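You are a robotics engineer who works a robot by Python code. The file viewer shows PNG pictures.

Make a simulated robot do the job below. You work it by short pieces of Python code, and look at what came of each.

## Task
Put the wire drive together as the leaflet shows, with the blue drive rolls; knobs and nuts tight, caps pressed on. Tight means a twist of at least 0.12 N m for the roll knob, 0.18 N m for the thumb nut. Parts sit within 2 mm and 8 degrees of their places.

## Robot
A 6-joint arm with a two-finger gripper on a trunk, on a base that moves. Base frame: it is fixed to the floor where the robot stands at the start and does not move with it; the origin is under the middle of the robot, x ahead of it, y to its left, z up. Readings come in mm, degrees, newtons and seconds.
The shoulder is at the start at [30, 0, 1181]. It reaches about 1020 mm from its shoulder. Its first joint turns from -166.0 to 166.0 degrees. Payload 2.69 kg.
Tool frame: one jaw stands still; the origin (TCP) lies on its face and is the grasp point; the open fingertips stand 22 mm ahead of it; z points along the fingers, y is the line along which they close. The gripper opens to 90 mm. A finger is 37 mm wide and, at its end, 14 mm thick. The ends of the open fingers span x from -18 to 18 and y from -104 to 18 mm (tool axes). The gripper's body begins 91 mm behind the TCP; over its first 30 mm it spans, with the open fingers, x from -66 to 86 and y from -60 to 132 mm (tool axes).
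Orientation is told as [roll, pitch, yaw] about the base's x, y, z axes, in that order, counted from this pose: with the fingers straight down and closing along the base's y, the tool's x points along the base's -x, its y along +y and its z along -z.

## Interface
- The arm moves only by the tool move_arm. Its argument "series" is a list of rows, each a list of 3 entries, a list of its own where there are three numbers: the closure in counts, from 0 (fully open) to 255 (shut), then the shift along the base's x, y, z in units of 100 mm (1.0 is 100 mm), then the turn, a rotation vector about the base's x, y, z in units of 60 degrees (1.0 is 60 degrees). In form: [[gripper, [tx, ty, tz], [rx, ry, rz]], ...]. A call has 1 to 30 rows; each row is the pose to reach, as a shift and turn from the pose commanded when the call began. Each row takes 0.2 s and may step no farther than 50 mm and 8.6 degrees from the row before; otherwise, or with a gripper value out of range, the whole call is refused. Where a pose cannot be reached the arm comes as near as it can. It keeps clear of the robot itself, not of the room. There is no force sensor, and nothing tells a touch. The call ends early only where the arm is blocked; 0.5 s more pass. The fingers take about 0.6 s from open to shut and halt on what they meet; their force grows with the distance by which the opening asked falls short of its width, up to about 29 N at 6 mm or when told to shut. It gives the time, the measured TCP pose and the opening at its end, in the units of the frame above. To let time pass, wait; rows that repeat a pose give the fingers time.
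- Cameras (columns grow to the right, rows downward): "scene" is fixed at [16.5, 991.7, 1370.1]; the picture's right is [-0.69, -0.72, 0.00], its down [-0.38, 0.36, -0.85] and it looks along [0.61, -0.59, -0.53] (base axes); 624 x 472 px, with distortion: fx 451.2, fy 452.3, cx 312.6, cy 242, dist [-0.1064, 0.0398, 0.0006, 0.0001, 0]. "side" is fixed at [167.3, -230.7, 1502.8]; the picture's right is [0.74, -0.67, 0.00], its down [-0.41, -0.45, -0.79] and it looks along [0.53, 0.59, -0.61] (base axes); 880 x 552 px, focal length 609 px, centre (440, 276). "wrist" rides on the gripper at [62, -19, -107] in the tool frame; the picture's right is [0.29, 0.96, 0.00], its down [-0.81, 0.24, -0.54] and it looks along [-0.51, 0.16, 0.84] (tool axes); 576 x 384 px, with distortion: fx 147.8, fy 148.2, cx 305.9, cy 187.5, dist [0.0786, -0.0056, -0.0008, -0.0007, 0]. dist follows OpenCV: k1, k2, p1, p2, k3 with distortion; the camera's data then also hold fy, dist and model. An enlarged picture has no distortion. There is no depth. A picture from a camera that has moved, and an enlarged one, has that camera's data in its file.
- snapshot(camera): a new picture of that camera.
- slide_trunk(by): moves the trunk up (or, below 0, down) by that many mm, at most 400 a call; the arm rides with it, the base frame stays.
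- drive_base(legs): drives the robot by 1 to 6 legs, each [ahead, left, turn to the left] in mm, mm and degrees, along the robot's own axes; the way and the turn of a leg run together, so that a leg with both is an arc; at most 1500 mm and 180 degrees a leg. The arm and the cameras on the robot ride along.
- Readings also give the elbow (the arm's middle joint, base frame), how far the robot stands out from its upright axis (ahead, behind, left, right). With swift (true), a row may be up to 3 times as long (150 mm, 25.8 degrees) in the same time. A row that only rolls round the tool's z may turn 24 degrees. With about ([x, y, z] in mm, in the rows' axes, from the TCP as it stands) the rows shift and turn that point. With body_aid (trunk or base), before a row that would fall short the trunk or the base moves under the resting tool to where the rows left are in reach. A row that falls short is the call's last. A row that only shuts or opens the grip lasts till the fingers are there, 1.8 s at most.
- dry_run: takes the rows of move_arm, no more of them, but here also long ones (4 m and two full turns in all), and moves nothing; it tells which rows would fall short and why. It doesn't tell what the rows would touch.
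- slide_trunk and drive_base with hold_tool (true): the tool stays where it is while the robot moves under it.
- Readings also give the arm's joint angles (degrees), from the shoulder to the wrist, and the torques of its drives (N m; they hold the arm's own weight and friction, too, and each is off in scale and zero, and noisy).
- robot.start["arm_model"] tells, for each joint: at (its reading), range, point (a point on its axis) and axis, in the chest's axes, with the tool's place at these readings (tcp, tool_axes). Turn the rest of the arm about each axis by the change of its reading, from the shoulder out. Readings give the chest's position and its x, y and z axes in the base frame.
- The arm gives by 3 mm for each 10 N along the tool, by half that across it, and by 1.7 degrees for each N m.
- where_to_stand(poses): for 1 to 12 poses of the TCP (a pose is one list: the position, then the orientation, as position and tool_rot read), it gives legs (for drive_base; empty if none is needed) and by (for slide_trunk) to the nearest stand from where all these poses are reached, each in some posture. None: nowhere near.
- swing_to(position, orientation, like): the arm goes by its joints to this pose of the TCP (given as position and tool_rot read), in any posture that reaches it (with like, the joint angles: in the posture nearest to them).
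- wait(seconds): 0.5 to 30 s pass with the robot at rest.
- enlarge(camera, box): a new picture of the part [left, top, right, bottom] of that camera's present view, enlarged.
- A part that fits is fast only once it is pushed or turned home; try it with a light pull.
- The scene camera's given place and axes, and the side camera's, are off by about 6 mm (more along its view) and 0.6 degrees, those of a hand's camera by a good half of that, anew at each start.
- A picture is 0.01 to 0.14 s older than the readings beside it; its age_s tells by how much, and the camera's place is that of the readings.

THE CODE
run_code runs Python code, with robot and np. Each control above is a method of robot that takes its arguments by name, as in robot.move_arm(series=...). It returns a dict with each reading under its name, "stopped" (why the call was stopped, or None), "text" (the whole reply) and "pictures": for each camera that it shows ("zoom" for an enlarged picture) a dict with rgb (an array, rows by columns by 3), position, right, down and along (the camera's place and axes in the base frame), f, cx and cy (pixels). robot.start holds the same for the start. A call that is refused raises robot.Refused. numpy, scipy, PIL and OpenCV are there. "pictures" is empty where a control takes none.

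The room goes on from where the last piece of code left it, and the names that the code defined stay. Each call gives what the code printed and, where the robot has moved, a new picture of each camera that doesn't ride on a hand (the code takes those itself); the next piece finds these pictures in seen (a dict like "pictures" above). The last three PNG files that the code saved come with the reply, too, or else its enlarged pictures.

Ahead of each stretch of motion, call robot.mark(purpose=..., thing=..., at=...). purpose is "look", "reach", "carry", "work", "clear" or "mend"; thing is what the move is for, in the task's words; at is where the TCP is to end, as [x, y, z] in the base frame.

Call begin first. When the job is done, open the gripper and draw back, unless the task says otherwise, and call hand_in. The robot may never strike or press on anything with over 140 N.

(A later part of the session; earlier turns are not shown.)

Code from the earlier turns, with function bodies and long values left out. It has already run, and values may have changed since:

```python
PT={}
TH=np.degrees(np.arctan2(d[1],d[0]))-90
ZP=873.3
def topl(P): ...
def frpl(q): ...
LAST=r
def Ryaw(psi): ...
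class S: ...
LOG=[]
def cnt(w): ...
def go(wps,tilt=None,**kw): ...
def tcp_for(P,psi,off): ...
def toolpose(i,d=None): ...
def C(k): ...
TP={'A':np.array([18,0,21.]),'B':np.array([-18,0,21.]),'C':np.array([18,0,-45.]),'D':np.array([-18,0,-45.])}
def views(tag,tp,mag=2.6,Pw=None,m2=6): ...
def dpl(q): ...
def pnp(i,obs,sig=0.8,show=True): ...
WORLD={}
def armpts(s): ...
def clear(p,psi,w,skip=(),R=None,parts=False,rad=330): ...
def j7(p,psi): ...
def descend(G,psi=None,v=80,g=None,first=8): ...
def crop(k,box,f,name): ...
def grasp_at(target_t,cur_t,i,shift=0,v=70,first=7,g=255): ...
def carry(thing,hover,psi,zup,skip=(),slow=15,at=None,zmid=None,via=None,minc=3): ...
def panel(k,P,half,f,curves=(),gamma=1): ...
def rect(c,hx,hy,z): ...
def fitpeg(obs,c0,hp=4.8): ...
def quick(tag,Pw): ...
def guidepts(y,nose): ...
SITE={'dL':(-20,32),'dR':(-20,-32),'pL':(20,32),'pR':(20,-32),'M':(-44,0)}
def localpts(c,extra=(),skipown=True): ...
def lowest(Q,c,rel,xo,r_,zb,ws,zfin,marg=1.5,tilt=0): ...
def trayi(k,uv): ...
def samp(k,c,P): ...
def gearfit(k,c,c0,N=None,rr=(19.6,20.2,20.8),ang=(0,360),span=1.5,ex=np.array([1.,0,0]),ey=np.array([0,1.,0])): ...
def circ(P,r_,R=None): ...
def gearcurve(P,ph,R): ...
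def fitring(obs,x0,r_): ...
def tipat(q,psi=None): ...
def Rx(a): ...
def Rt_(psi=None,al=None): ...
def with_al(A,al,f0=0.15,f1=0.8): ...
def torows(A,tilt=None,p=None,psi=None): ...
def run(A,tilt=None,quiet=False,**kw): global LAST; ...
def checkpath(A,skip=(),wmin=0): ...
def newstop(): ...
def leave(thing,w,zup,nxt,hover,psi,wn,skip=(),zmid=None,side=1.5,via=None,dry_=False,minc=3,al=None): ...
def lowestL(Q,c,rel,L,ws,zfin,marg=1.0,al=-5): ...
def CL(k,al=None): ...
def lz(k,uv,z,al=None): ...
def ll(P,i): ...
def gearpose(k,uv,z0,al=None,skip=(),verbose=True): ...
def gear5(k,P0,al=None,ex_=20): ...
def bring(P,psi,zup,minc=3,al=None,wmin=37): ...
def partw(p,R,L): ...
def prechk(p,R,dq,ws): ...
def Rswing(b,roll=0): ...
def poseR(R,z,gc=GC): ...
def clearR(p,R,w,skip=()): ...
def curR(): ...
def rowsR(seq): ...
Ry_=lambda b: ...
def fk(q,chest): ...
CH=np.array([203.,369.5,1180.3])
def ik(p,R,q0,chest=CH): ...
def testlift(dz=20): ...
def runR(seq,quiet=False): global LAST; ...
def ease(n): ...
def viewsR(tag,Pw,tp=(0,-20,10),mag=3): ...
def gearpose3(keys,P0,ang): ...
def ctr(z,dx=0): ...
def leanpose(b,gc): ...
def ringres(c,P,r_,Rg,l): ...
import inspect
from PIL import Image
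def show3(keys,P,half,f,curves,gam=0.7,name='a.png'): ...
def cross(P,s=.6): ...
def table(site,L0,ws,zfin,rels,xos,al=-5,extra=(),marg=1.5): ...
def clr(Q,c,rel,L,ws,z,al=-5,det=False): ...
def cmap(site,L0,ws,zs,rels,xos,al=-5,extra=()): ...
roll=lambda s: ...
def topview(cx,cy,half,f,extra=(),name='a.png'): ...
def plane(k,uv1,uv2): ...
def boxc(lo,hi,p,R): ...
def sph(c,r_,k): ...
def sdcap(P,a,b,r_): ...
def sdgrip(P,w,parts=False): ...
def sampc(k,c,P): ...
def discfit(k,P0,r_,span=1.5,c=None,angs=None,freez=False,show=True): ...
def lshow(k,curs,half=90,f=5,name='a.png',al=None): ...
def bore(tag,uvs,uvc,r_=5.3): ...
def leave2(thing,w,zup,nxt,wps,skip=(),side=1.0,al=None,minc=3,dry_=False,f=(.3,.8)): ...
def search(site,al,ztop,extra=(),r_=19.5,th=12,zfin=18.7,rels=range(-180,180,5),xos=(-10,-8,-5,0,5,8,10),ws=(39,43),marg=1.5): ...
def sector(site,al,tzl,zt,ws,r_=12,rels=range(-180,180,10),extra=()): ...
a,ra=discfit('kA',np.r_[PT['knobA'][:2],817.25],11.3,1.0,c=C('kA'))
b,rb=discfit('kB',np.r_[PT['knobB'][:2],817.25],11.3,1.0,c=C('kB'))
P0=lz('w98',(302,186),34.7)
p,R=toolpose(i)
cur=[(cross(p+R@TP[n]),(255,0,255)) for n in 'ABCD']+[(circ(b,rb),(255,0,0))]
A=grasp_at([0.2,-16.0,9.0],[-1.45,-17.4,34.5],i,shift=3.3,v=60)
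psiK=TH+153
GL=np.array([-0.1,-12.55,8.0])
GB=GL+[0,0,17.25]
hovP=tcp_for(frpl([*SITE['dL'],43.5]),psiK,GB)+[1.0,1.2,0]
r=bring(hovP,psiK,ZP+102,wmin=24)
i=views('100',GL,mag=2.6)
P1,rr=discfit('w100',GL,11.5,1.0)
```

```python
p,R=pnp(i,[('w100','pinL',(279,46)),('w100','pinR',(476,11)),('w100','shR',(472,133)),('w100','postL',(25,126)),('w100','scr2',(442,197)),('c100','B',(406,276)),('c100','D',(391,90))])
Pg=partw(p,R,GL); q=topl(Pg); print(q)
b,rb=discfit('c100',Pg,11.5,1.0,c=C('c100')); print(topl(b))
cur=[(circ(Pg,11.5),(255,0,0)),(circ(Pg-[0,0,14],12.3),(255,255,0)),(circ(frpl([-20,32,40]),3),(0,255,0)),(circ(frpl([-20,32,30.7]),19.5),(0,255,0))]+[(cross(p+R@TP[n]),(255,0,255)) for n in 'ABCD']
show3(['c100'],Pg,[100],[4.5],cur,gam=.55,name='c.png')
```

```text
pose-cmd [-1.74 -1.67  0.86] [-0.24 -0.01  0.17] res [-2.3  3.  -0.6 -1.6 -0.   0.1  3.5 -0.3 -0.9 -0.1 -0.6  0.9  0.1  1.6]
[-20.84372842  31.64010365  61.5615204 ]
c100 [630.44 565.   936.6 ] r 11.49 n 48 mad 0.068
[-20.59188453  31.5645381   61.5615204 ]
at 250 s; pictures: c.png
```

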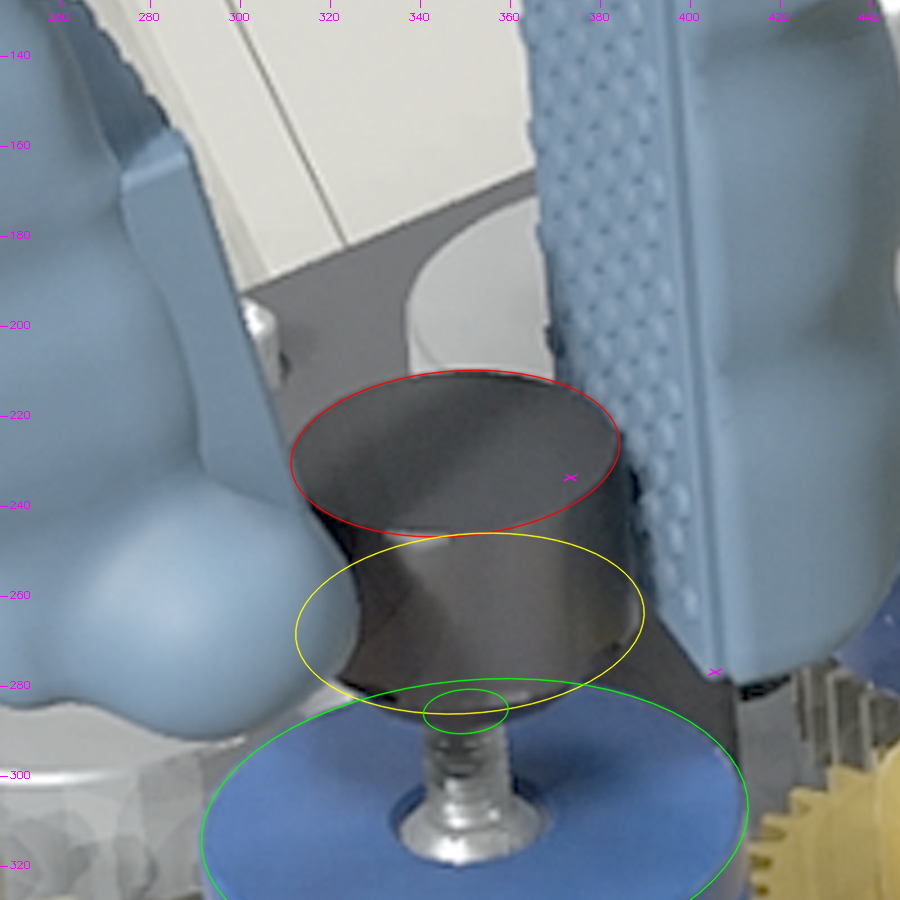

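```python
def knobz(tag,k='c'):
    """height of the held knob's top, assuming it is on the axis KAX"""
    key=k+tag; best=None
    P=np.r_[KAX[:2],S.p[2]-GL[2]+0.5]
    b,rb=discfit(key,P,KR,1.3,c=C(key),show=False)
    o,d=C(key)['position'],b-C(key)['position']; t=((KAX[:2]-o[:2])@d[:2])/(d[:2]@d[:2]); X=o+d*t
    print(key,'top z',round(X[2]-ZP,2),'side off',round(float(np.cross(d[:2]/np.linalg.norm(d[:2]),(X[:2]-KAX[:2]))),2),'r',round(rb,2)); return X[2]-ZP
KAX=frpl([-19.7,31.9,0]); KR=11.5
G=S.p+dpl([0.65,0.4,-(44.3-35.5)])
robot.mark(purpose='carry',thing='roll knob',at=np.round(G).tolist())
r=run(descend(G,v=20,first=1.5))
i=views('101',GL)
knobz('101'); P3,_=discfit('w101',GL,11.5,1.,freez=True)
```

```text
t 250.6 cmd [628.8 555.2 935. ] 162.2 0.0 255 | err [-1.5 -1.1  0. ] rot [0.4, 0.0, 162.2] w 23.2 tq [0.75, -19.34, 0.05, -5.85, 0.23, -0.11, -0.16] j7 -136.1
c101 top z 53.59 side off -0.25 r 11.64
w101 [ -0.42 -12.67   8.68] r 11.5 n 48 mad 0.099
at 251 s; pictures: scene, side, a.png, b.png, c.png
```

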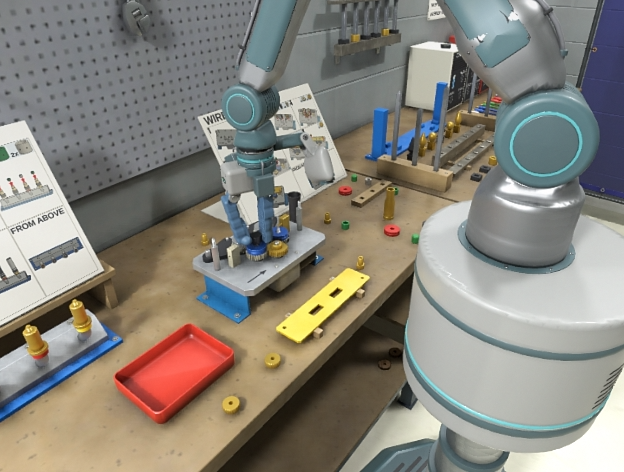

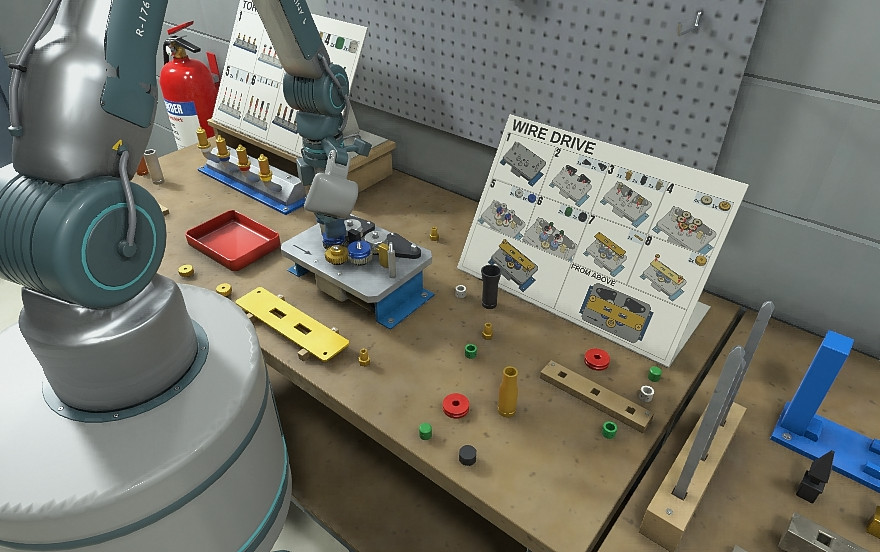

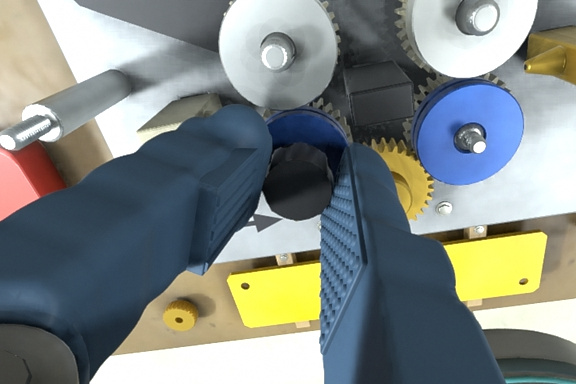

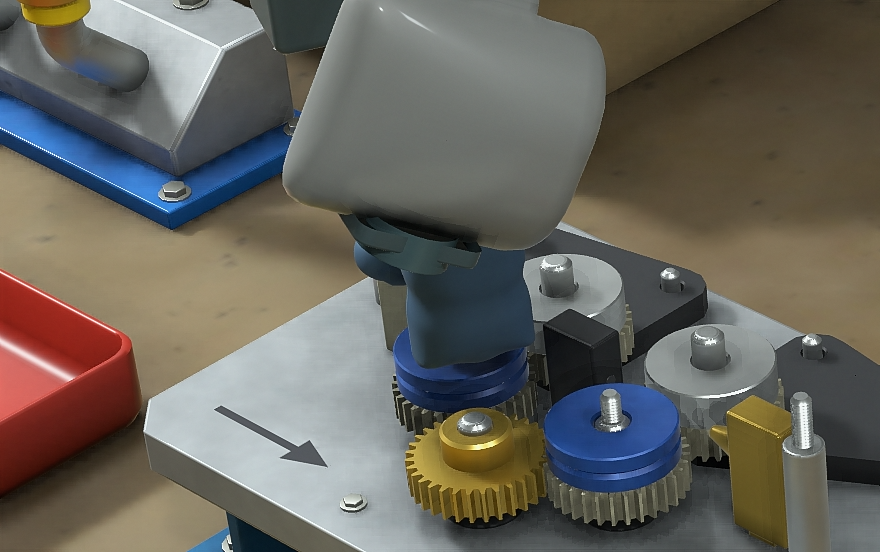

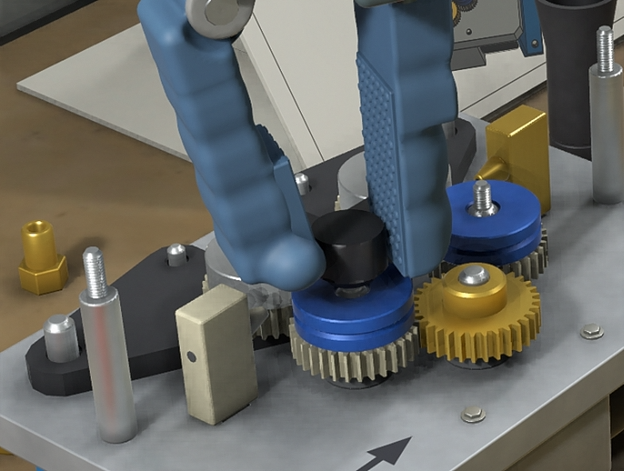

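```python
robot.mark(purpose='work',thing='roll knob',at=np.round(S.p-[0,0,3]).tolist())
r=go([(S.p+[0,0,-3.0],S.psi,255,12)])
i=views('102',GL)
knobz('102'); P3,_=discfit('w102',GL,11.5,1.,freez=True)
```

```text
t 251.2 cmd [628.8 555.2 932. ] 162.2 0.0 255 | err [-1.5 -1.   2.9] rot [0.4, 0.2, 162.4] w 23.2 tq [-0.46, -16.62, 0.16, -4.69, 0.09, -0.25, -0.03] j7 -136.0
c102 top z 49.61 side off -1.4 r 11.96
w102 [ -0.29 -12.63   8.39] r 11.5 n 48 mad 0.093
at 251 s; pictures: scene, side, a.png, b.png, c.png
```

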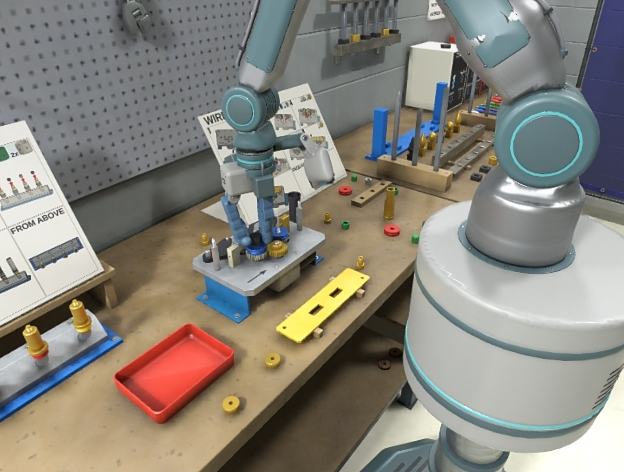

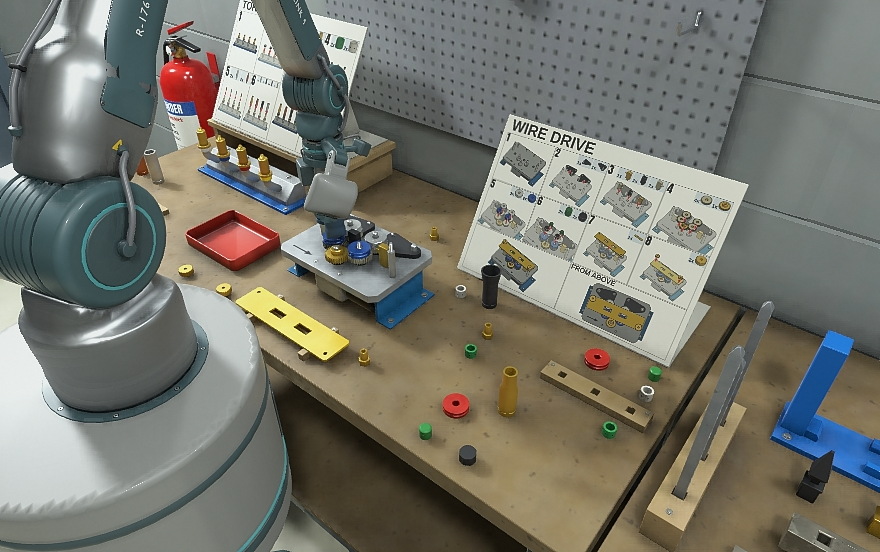

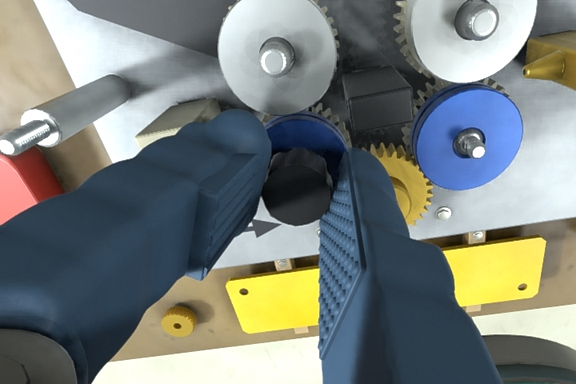

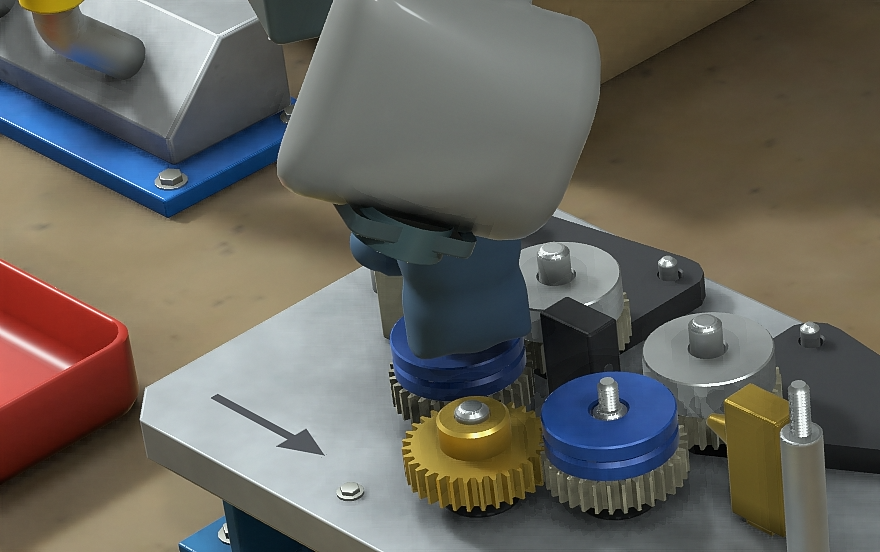

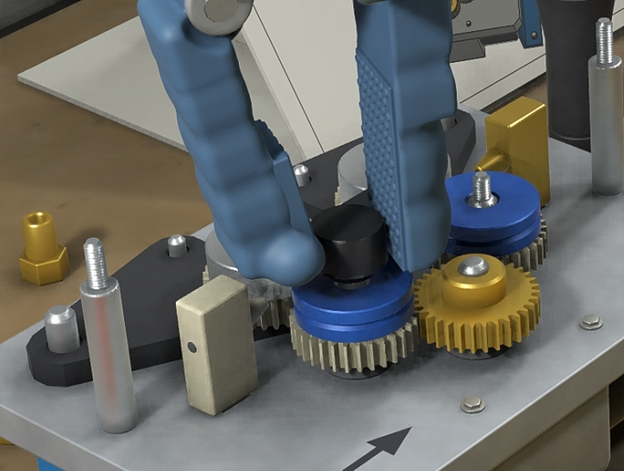

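```python
def turnrows(dpsi,dz,step=12,g=None,L=None):
    L=GL if L is None else L; c=S.p+Ryaw(S.psi)@np.r_[L[:2],0]; g=S.g if g is None else g
    n=max(2,int(np.ceil(abs(dpsi)/step))+1); w=np.ones(n); w[0]=w[-1]=.5; t=np.cumsum(w)/w.sum()
    return np.array([np.r_[c+[0,0,dz*u]-Ryaw(S.psi+dpsi*u)@np.r_[L[:2],0],S.psi+dpsi*u,g] for u in t])
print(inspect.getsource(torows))
def knobz(tag,z0,k='c'):
    key=k+tag; P=np.r_[KAX[:2],ZP+z0]
    b,rb=discfit(key,P,KR,1.0,c=C(key),show=False)
    o,d=C(key)['position'],b-C(key)['position']; t=((KAX[:2]-o[:2])@d[:2])/(d[:2]@d[:2]); X=o+d*t; u=d[:2]/np.linalg.norm(d[:2]); e=X[:2]-KAX[:2]
    print(key,'top z',round(X[2]-ZP,2),'side off',round(float(u[0]*e[1]-u[1]*e[0]),2),'r',round(rb,2)); return X[2]-ZP
knobz('102',52)
A=turnrows(-120,-0.2)
robot.mark(purpose='work',thing='roll knob',at=A[-1,:3].round().tolist())
r=run(A)
i=views('103',GL); P3,_=discfit('w103',GL,11.5,1.,freez=True)
```

```text
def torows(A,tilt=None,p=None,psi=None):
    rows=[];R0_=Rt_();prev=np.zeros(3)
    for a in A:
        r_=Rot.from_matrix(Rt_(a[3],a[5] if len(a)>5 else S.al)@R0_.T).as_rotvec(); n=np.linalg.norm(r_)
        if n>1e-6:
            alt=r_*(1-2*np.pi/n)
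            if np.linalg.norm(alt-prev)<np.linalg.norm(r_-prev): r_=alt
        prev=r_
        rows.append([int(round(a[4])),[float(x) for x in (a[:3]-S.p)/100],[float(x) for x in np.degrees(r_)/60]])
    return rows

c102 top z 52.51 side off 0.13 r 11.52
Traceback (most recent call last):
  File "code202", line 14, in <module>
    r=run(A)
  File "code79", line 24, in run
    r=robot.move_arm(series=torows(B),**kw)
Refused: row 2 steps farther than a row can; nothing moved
at 251 s; pictures: scene, side
```

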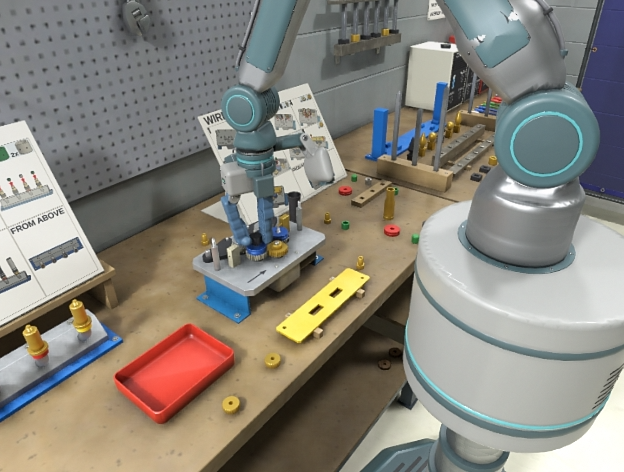

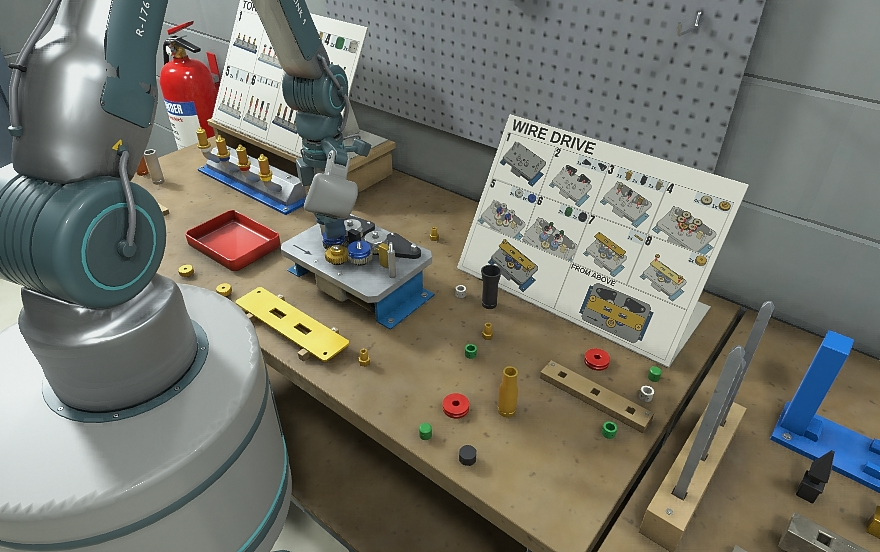

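```python
A=turnrows(-117,-0.2,8.4)
robot.mark(purpose='work',thing='roll knob',at=A[-1,:3].round().tolist())
r=run(A)
i=views('103',GL); P3,_=discfit('w103',GL,11.5,1.,freez=True)
knobz('103',51.5); knobz('103',51.5,'s')
```

```text
t 254.6 cmd [623.6 576.  931.8] 45.2 0.0 255 | err [ 0.  -2.2  2.5] rot [0.1, 0.1, 45.1] w 23.2 tq [-1.19, -17.36, 0.15, -5.9, 0.13, -0.54, -0.16] j7 -17.1
w103 [  0.37 -12.59   7.26] r 11.5 n 48 mad 0.1
c103 top z 51.48 side off 0.38 r 11.37
s103 top z 52.04 side off 0.5 r 11.5
at 255 s; pictures: scene, side, a.png, b.png, c.png
```

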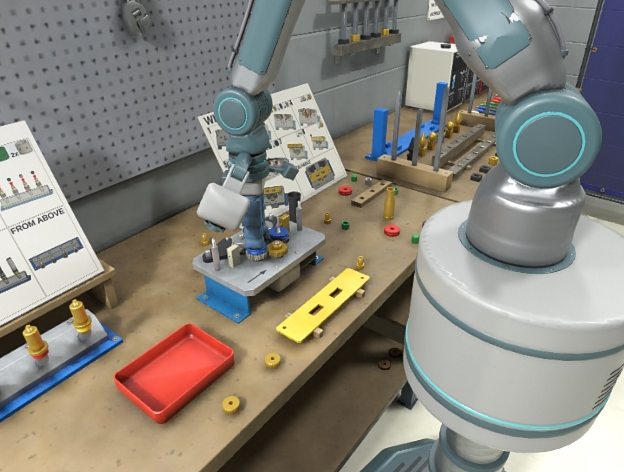

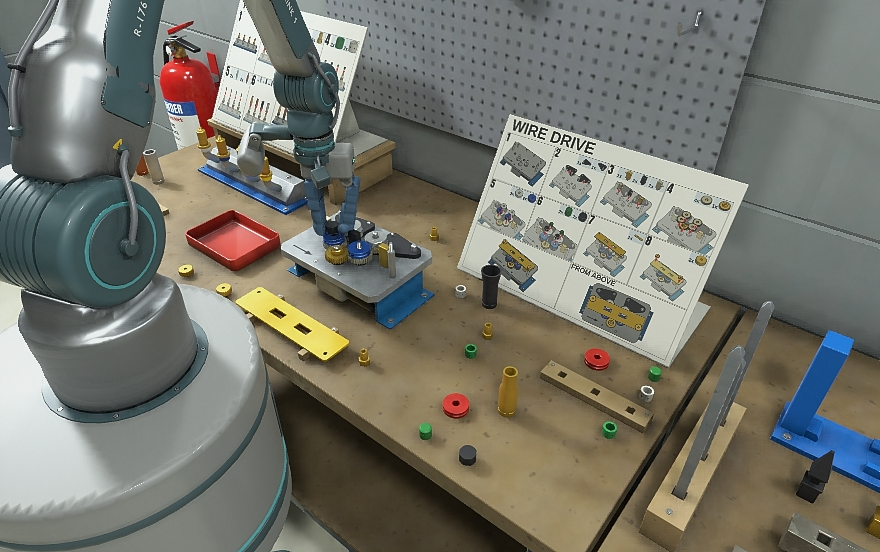

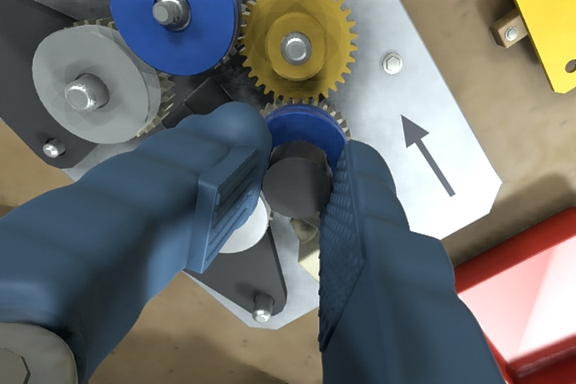

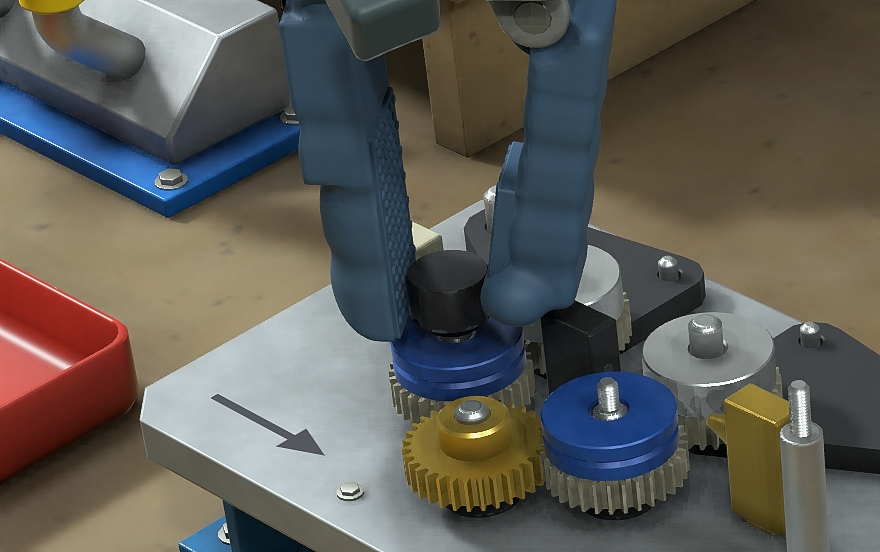

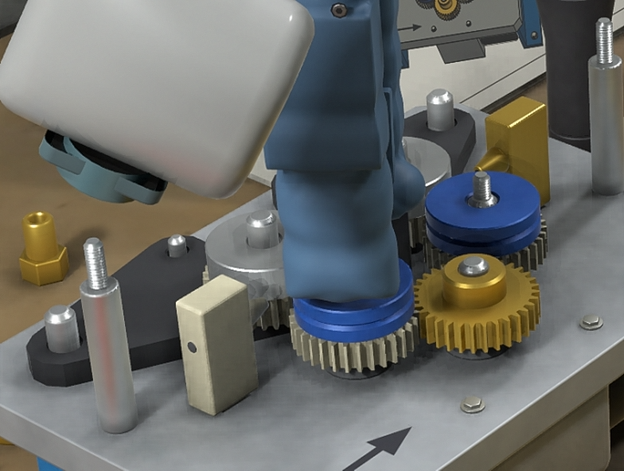

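```python
Pk=np.r_[KAX[:2],ZP+52.0]
cur=[(circ(Pk,11.5),(255,0,0)),(circ(Pk-[0,0,17.25],7),(0,255,0)),(circ(np.r_[KAX[:2],ZP+30.7],19.2),(0,255,255))]
Image.fromarray(np.hstack([panel('s103',Pk-[0,0,10],70,6,cur,.55),panel('s103',Pk-[0,0,10],70,6,[],.55)])[:, :1680]).save('a.png')
ims=[panel(k,Pk-[0,0,10],60,4.5,[],.55) for k in ('c100','c101','c102')]
Image.fromarray(np.hstack(ims)).save('b.png')
```

```text
at 255 s; pictures: a.png, b.png
```

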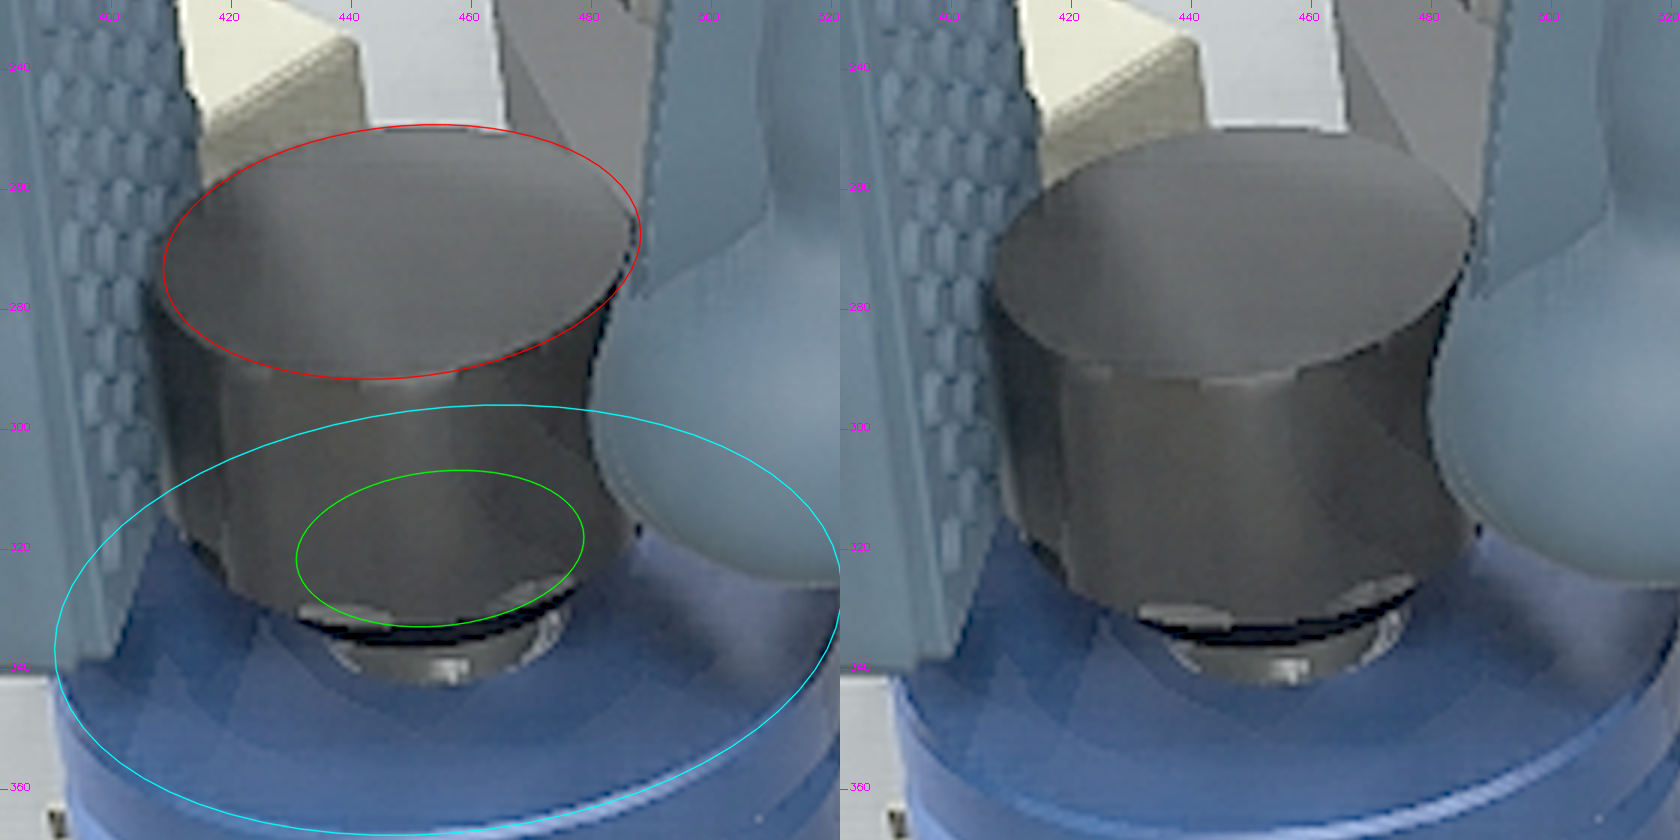

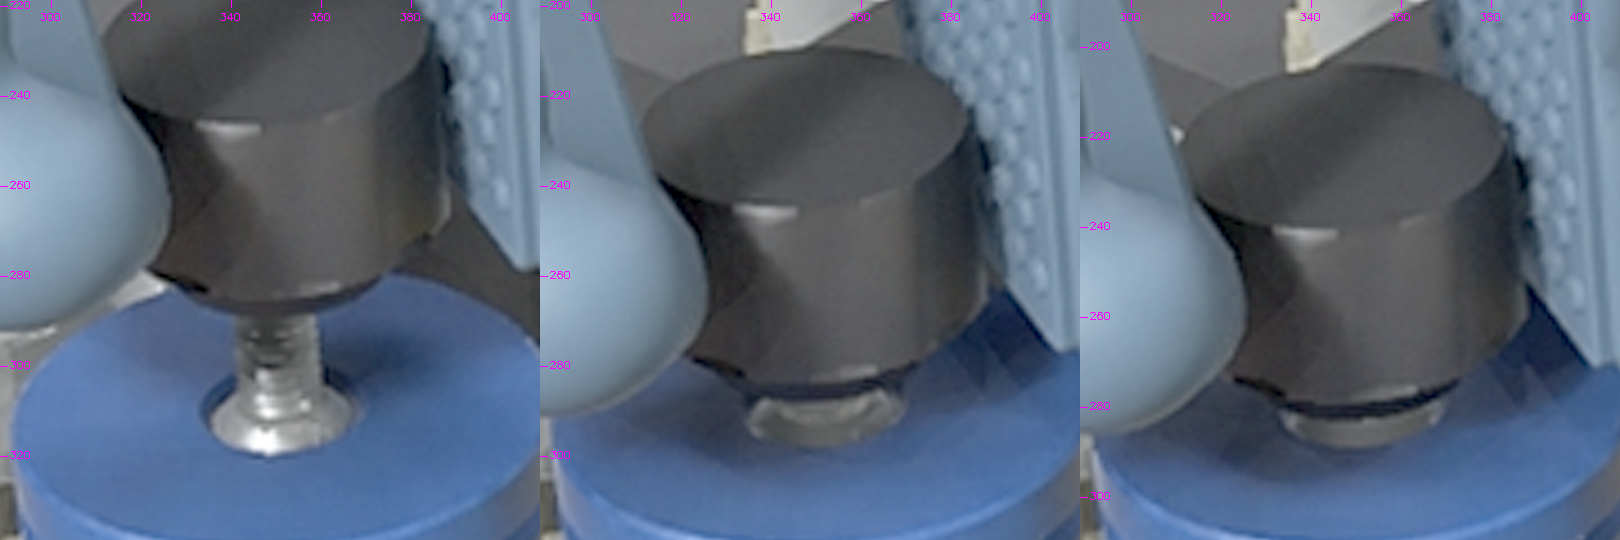

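```python
A=turnrows(-126,-0.3,8.4)
robot.mark(purpose='work',thing='roll knob',at=A[-1,:3].round().tolist())
r=run(A)
i=views('104',GL); P3,_=discfit('w104',GL,11.5,1.,freez=True)
knobz('104',51.3); knobz('104',51.3,'s')
```

```text
t 258.2 cmd [644.9 569.3 931.5] -80.8 0.0 255 | err [-1.7 -1.2  2.3] rot [-0.3, 0.0, -80.9] w 23.2 tq [1.03, -18.33, 0.2, -6.24, -0.36, -1.01, -0.02] j7 106.5
w104 [  0.23 -12.69   7.56] r 11.5 n 48 mad 0.061
c104 top z 51.75 side off -0.13 r 11.84
s104 top z 51.69 side off 0.43 r 11.48
at 258 s; pictures: scene, side, a.png, b.png, c.png
```

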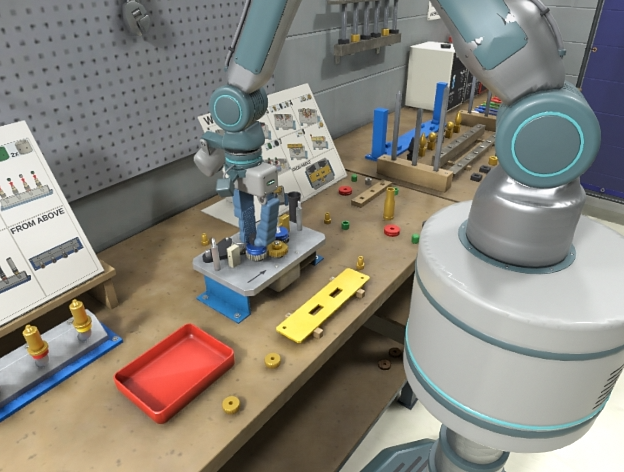

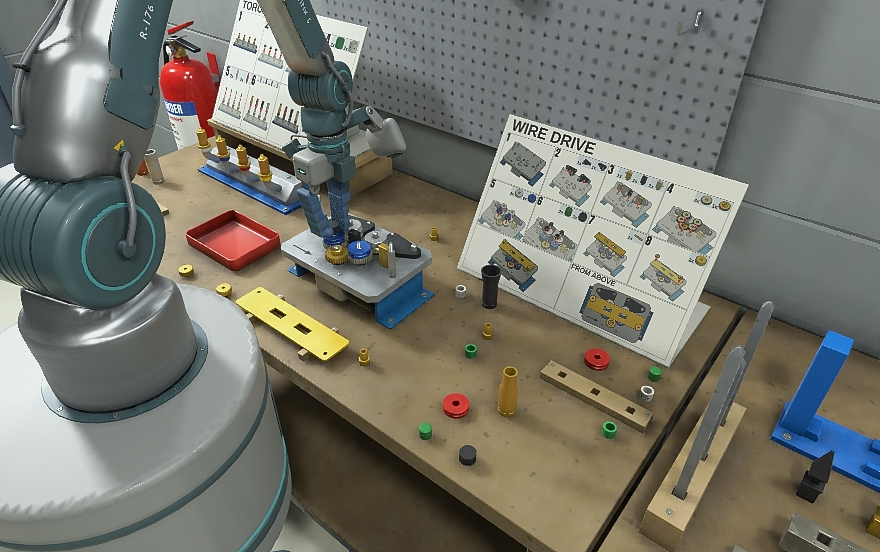

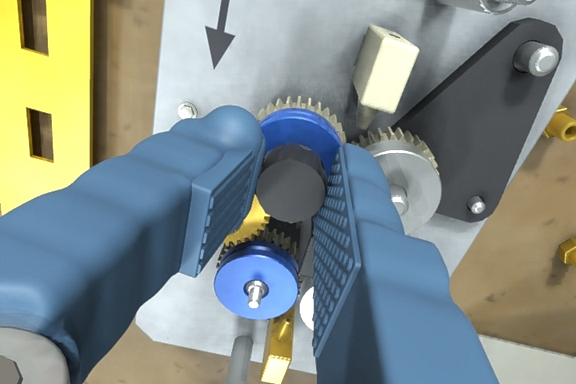

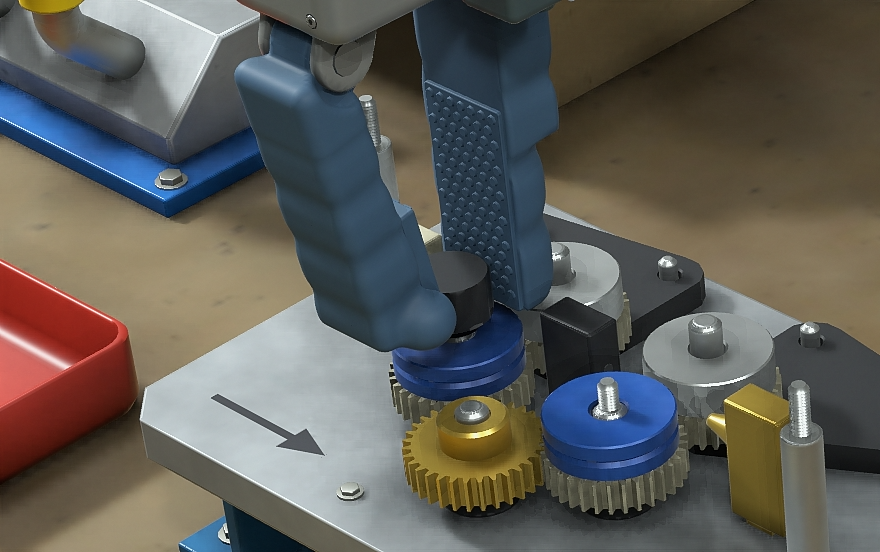

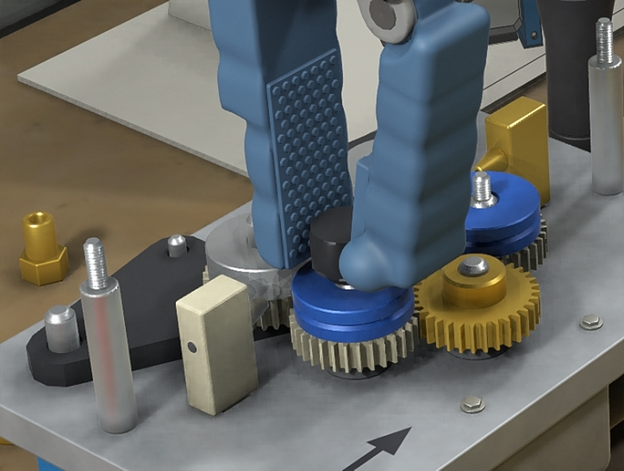

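```python
p,R=pnp(i,[('w104','scr1',(187,110)),('w104','arrow',(214,70)),('w104','bigL',(545,61)),('w104','smL',(478,206)),('w104','shR',(253,303)),('s104','C',(499,110)),('s104','D',(428,81)),('c104','C',(335,47)),('c104','D',(271,86))])
print(topl(p),topl(S.p),ll(frpl([-20,32,51.7]),i))
for al,tzl,zt in ((0,9.3,51.7),(0,9.3,50.3),(0,9.3,49.0),(-8,13.8,49),(-8,13.8,48)):
    o=sector('dL',al,tzl,zt,[24,30]); print(al,tzl,zt,'\n  fixed',[(a,b) for a,b,c_ in o if b<1.5],'\n  moving',[(a,c_) for a,b,c_ in o if c_<1.5])
```

```text
pose-cmd [-1.14 -2.01  3.18] [-0.02  0.34 -0.02] res [ -0.4   1.1  -0.3  -1.6  -0.   -0.1   0.6   1.8   0.4  -0.3 -70.1 -29.7
  71.4  31.5 -65.2  37.   65.  -37. ]
[-7.06875464 31.72362272 59.63194916] [-5.62119526 33.52489969 56.45      ] [  0.26770443 -12.88468813   8.00764975]
0 9.3 51.7 
  fixed [(-180, -1.0), (-170, 0.7), (-130, 1.4), (-120, 0.1), (-110, -1.0), (-100, -0.2), (170, -0.7)] 
  moving []
0 9.3 50.3 
  fixed [(-180, -1.8), (-170, -0.1), (-160, 1.0), (-140, 1.4), (-130, 0.6), (-120, -0.8), (-110, -2.4), (-100, -0.2), (170, -0.7)] 
  moving []
0 9.3 49.0 
  fixed [(-180, -2.6), (-170, -0.9), (-160, 0.3), (-150, 0.8), (-140, 0.6), (-130, -0.1), (-120, -1.5), (-110, -2.7), (-100, -0.5), (170, -0.7)] 
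  moving [(-180, 1.2), (0, 0.9), (10, 0.6), (20, 0.6), (30, 0.6), (40, 0.6), (50, 0.6), (60, 0.6), (70, 0.6), (110, 1.1), (130, 1.3), (140, 1.4)]
-8 13.8 49 
  fixed [] 
  moving [(-180, -0.0), (0, -0.2), (10, -0.5), (20, -0.5), (30, -0.5), (40, -0.5), (50, -0.5), (60, -0.5), (70, -0.5), (80, 0.4), (90, 0.7), (100, 0.4), (110, -0.1), (120, 0.5), (130, 0.2), (140, 0.1), (150, 0.6), (160, 0.6), (170, 0.3)]
-8 13.8 48 
  fixed [(-180, 1.3), (-110, 1.2), (-100, 1.0), (170, 0.9)] 
  moving [(-180, -1.0), (-170, 1.4), (-10, 1.4), (0, -1.2), (10, -1.5), (20, -1.5), (30, -1.5), (40, -1.5), (50, -1.5), (60, -1.5), (70, -1.5), (80, -0.5), (90, -0.2), (100, -0.5), (110, -1.1), (120, -0.4), (130, -0.8), (140, -0.8), (150, -0.3), (160, -0.3), (170, -0.7)]
at 258 s; pictures: none, as the robot has not moved
```

```python
def roll_about(dpsi,L,step=22,g=None,quiet=False):
    """pure roll about the vertical axis through the level-frame point L (alpha = 0)"""
    global LAST
    assert S.al==0
    ab=Ryaw(S.psi)@np.r_[L[:2],0]; g=S.g if g is None else g
    n=max(2,int(np.ceil(abs(dpsi)/step))+1); w=np.ones(n); w[0]=w[-1]=.5; t=np.cumsum(w)/w.sum()
    r=robot.move_arm(series=[[int(g),[0.,0.,0.],[0.,0.,float(dpsi*u/60)]] for u in t],about=[float(v) for v in ab])
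    c=S.p+ab; S.psi+=dpsi; S.p=c-Ryaw(S.psi)@np.r_[L[:2],0]; S.g=int(g); LAST=r
    LOG.append((S.p.copy(),S.psi,S.g,r['position'],r['tool_rot'],r['width'],r['joint torques'],r['joint angles']))
    if r['stopped']: print('STOPPED',r['stopped'],r['text'])
    if not quiet: print('t',r['time_s'],'cmd',S.p.round(1),round(S.psi,1),S.g,'| err',(np.array(r['position'])-S.p).round(1),'rot',r['tool_rot'],'w',r['width'],'tq',r['joint torques'],'j7',r['joint angles'][6])
    return r
robot.mark(purpose='work',thing='roll knob',at=np.round(frpl([-20,32,60])).tolist())
G=S.p+[0,0,3.9]
r=run([np.r_[G,S.psi,255],np.r_[G,S.psi,cnt(31)],np.r_[G+Ryaw(S.psi)@[0,2.5,0],S.psi,cnt(31)]])
try:
    r=roll_about(243,[0,-15.1])
except robot.Refused as e:
    print('refused',e)
i=views('105',[0,-15,9]); P3,_=discfit('w105',[0,-15.1,9],11.5,1.5,freez=True)
knobz('105',51.7)
```

```text
t 259.4 cmd [647.4 569.7 935.4] -80.8 0.0 167 | err [-1.6 -1.1 -0.6] rot [0.2, 0.2, -81.0] w 31.1 tq [-0.89, -22.32, 0.04, -6.63, 0.08, 0.0, 0.03] j7 106.5
refused row 1 steps farther than a row can; nothing moved
w105 [  0.83 -16.34   6.66] r 11.5 n 48 mad 0.076
c105 top z 51.9 side off 0.27 r 11.41
at 259 s; pictures: scene, side, a.png, b.png, c.png
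```

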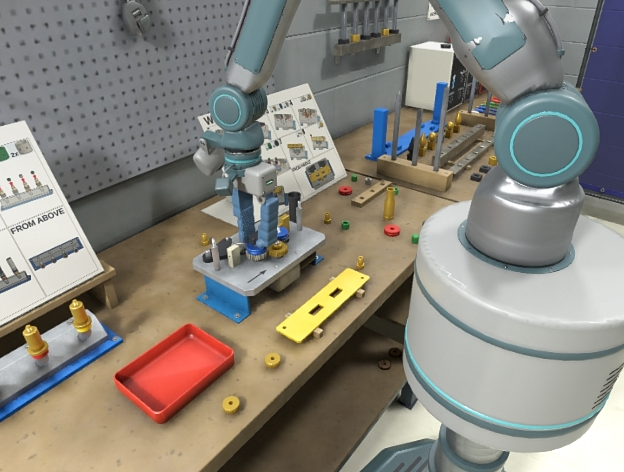

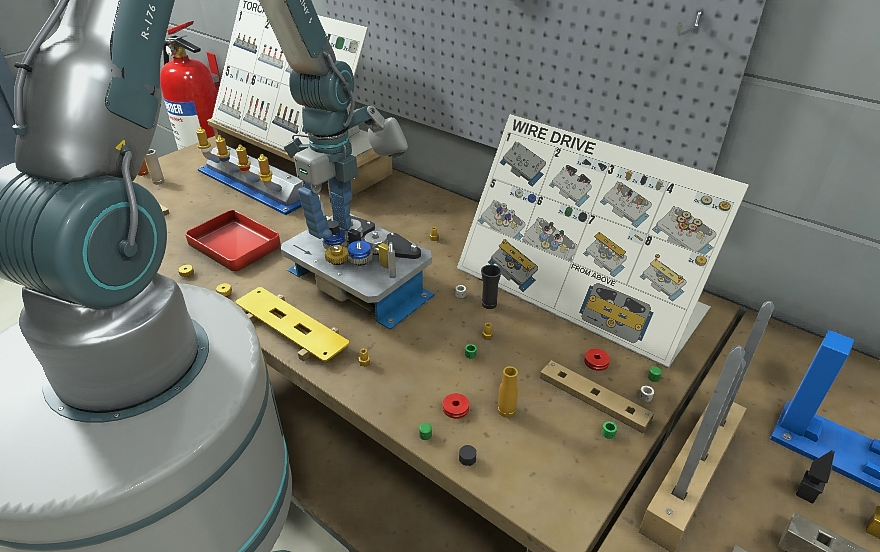

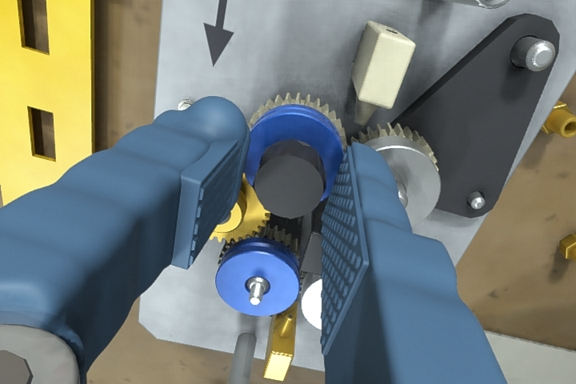

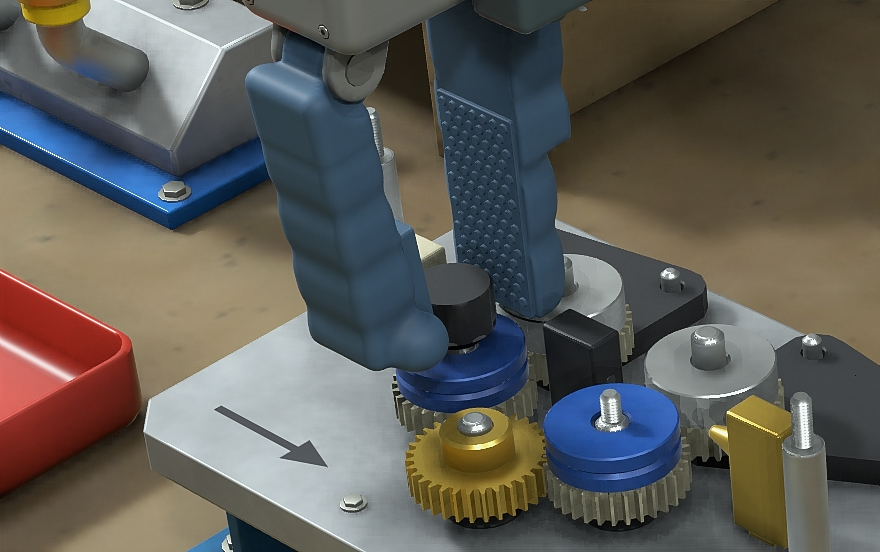

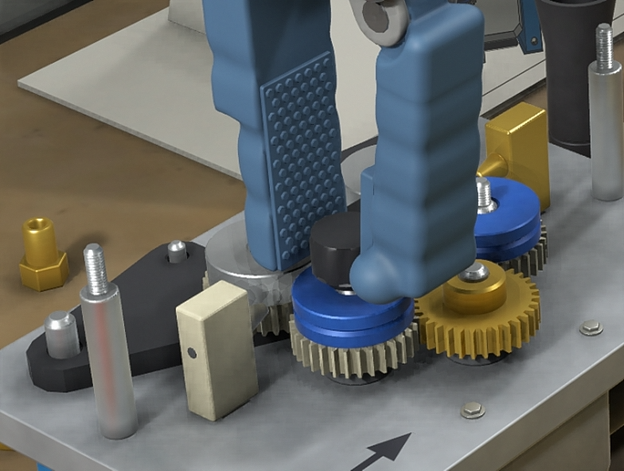

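```python
ax=frpl([-20,32,0])
cK=S.p+Ryaw(S.psi)@[0.2,-16.2,0]; print((cK-ax)[:2])
p,R=pnp(i,[('w105','arrow',(215,66)),('w105','bigL',(540,55)),('w105','smL',(478,201)),('w105','shR',(255,299))])
print(topl(p),ll(frpl([-20,32,51.7]),i))
```

```text
[0.39462771 1.81116642]
pose-cmd [-0.62 -1.99  0.37] [ 0.23 -0.13 -0.2 ] res [-1.1 -0.4  0.6  0.9 -0.2  1.3  0.6 -1. ]
[-4.0526316  31.66246765 60.72445769] [  0.24822936 -15.9750966    8.97819549]
at 259 s; pictures: none, as the robot has not moved
```

```python
q0=np.array(LAST['joint angles']); CHn=np.array(LAST.get('chest position',CH)) if 'chest position' in LAST else CH
print(CHn, fk(q0,CHn)[0], LAST['position'])
def jscan(axp,zt,L,al,psis):
    out=[]
    for ps in psis:
        P=np.r_[axp[:2],ZP+zt]-Ryaw(ps)@L; q=q0.copy(); q[4]=0; q[6]=np.degrees(np.arctan2(P[1]-366,P[0]-232))-ps
        q=ik(P,Rt_(ps,al),q,CHn); out.append((ps,round(q[4]),round(q[6])))
    return out
L8=np.array([0,-10.5,13.8])
print(jscan(ax,51,L8,-8,[-170,-160,-150,-140,-130,-120,160,170,180,190,200,210]))
print(jscan(frpl([-20,-32,0]),51,L8,-8,[-180,-170,-160,-150,-140,-130,-120,160,170,180,190,200]))
```

```text
[ 202.2  367.7 1180.3] [643.88442246 569.05472037 936.90083835] [645.8, 568.6, 934.8]
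[(-170, -16, 213), (-160, -17, 205), (-150, -19, 196), (-140, -20, 187), (-130, -20, 178), (-120, -20, 167), (160, -10, -123), (170, -12, -131), (180, -14, -139), (190, -16, -147), (200, -17, -155), (210, -19, -164)]
[(-180, -16, 216), (-170, -18, 208), (-160, -20, 199), (-150, -21, 190), (-140, -21, 181), (-130, -22, 171), (-120, -21, 160), (160, -12, -129), (170, -14, -136), (180, -16, -144), (190, -18, -152), (200, -20, -161)]
at 259 s; pictures: none, as the robot has not moved
```

```python
def arc(cxy,psi1,L1,al1,zt1,g,L0,zt0,step=8.3,f=(0,1),fa=(0,.25)):
    """rows round the vertical axis cxy; L = level-frame place of the part's top centre, zt its commanded height"""
    d=psi1-S.psi; n=max(2,int(np.ceil(abs(d)/step))+1); w=np.ones(n); w[0]=w[-1]=.5; t=np.cumsum(w)/w.sum(); rows=[]
    sm=lambda u,a: (lambda v:v*v*(3-2*v))(np.clip((u-a[0])/(a[1]-a[0]),0,1))
    for u in t:
        ps=S.psi+d*u; k=sm(u,fa); L=np.array(L0)+(np.array(L1)-np.array(L0))*k
        rows.append(np.r_[np.r_[cxy[:2],zt0+(zt1-zt0)*u]-Ryaw(ps)@L,ps,g,S.al+(al1-S.al)*k])
    return np.array(rows)
def run2(A):
    n=len(A); k=int(np.ceil(n/30)); r=None
    for B in np.array_split(A,k):
        r=run(B)
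        if r['stopped']: break
    return r
AXC=ax+[0.9,1.75,0]
L0=(np.r_[AXC[:2],ZP+51.3]-S.p)@Ryaw(S.psi); print(L0)
A=arc(AXC,205,[0,-13.7,13.8],-8,ZP+51.3,cnt(31),L0,ZP+51.3,step=8.2)
print(checkpath(A))
r=run2(A)
i=views('106',[0,-13.7,13.8]); P3,_=discfit('w106',[0,-13.7,13.8],11.5,1.5,freez=True)
```

```text
[  0.05891107 -15.71088202   9.05      ]
path 36 rows [(1.2, 'gL', 0, [643.0, 577.0, 937.0, -48.0]), (78.4, 'pins', 0, [623.0, 557.0, 940.0, 140.0])]
1.2
t 263.5 cmd [619.8 573.7 940.1] 62.1 -8.0 167 | err [-1.2 -0.5  0.1] rot [8.0, -0.1, 62.0] w 31.1 tq [0.23, -20.99, 0.18, -5.81, 0.15, 0.09, 0.02] j7 -48.4
t 267.5 cmd [637.6 554.9 940.1] 205.0 -8.0 167 | err [-1.  -0.6 -0.9] rot [8.3, -0.3, -155.0] w 31.1 tq [0.15, -21.16, 0.13, -6.36, -0.02, 0.16, 0.03] j7 -159.1
w106 [ -0.47 -13.28  13.95] r 11.5 n 48 mad 0.065
at 267 s; pictures: scene, side, a.png, b.png, c.png
```

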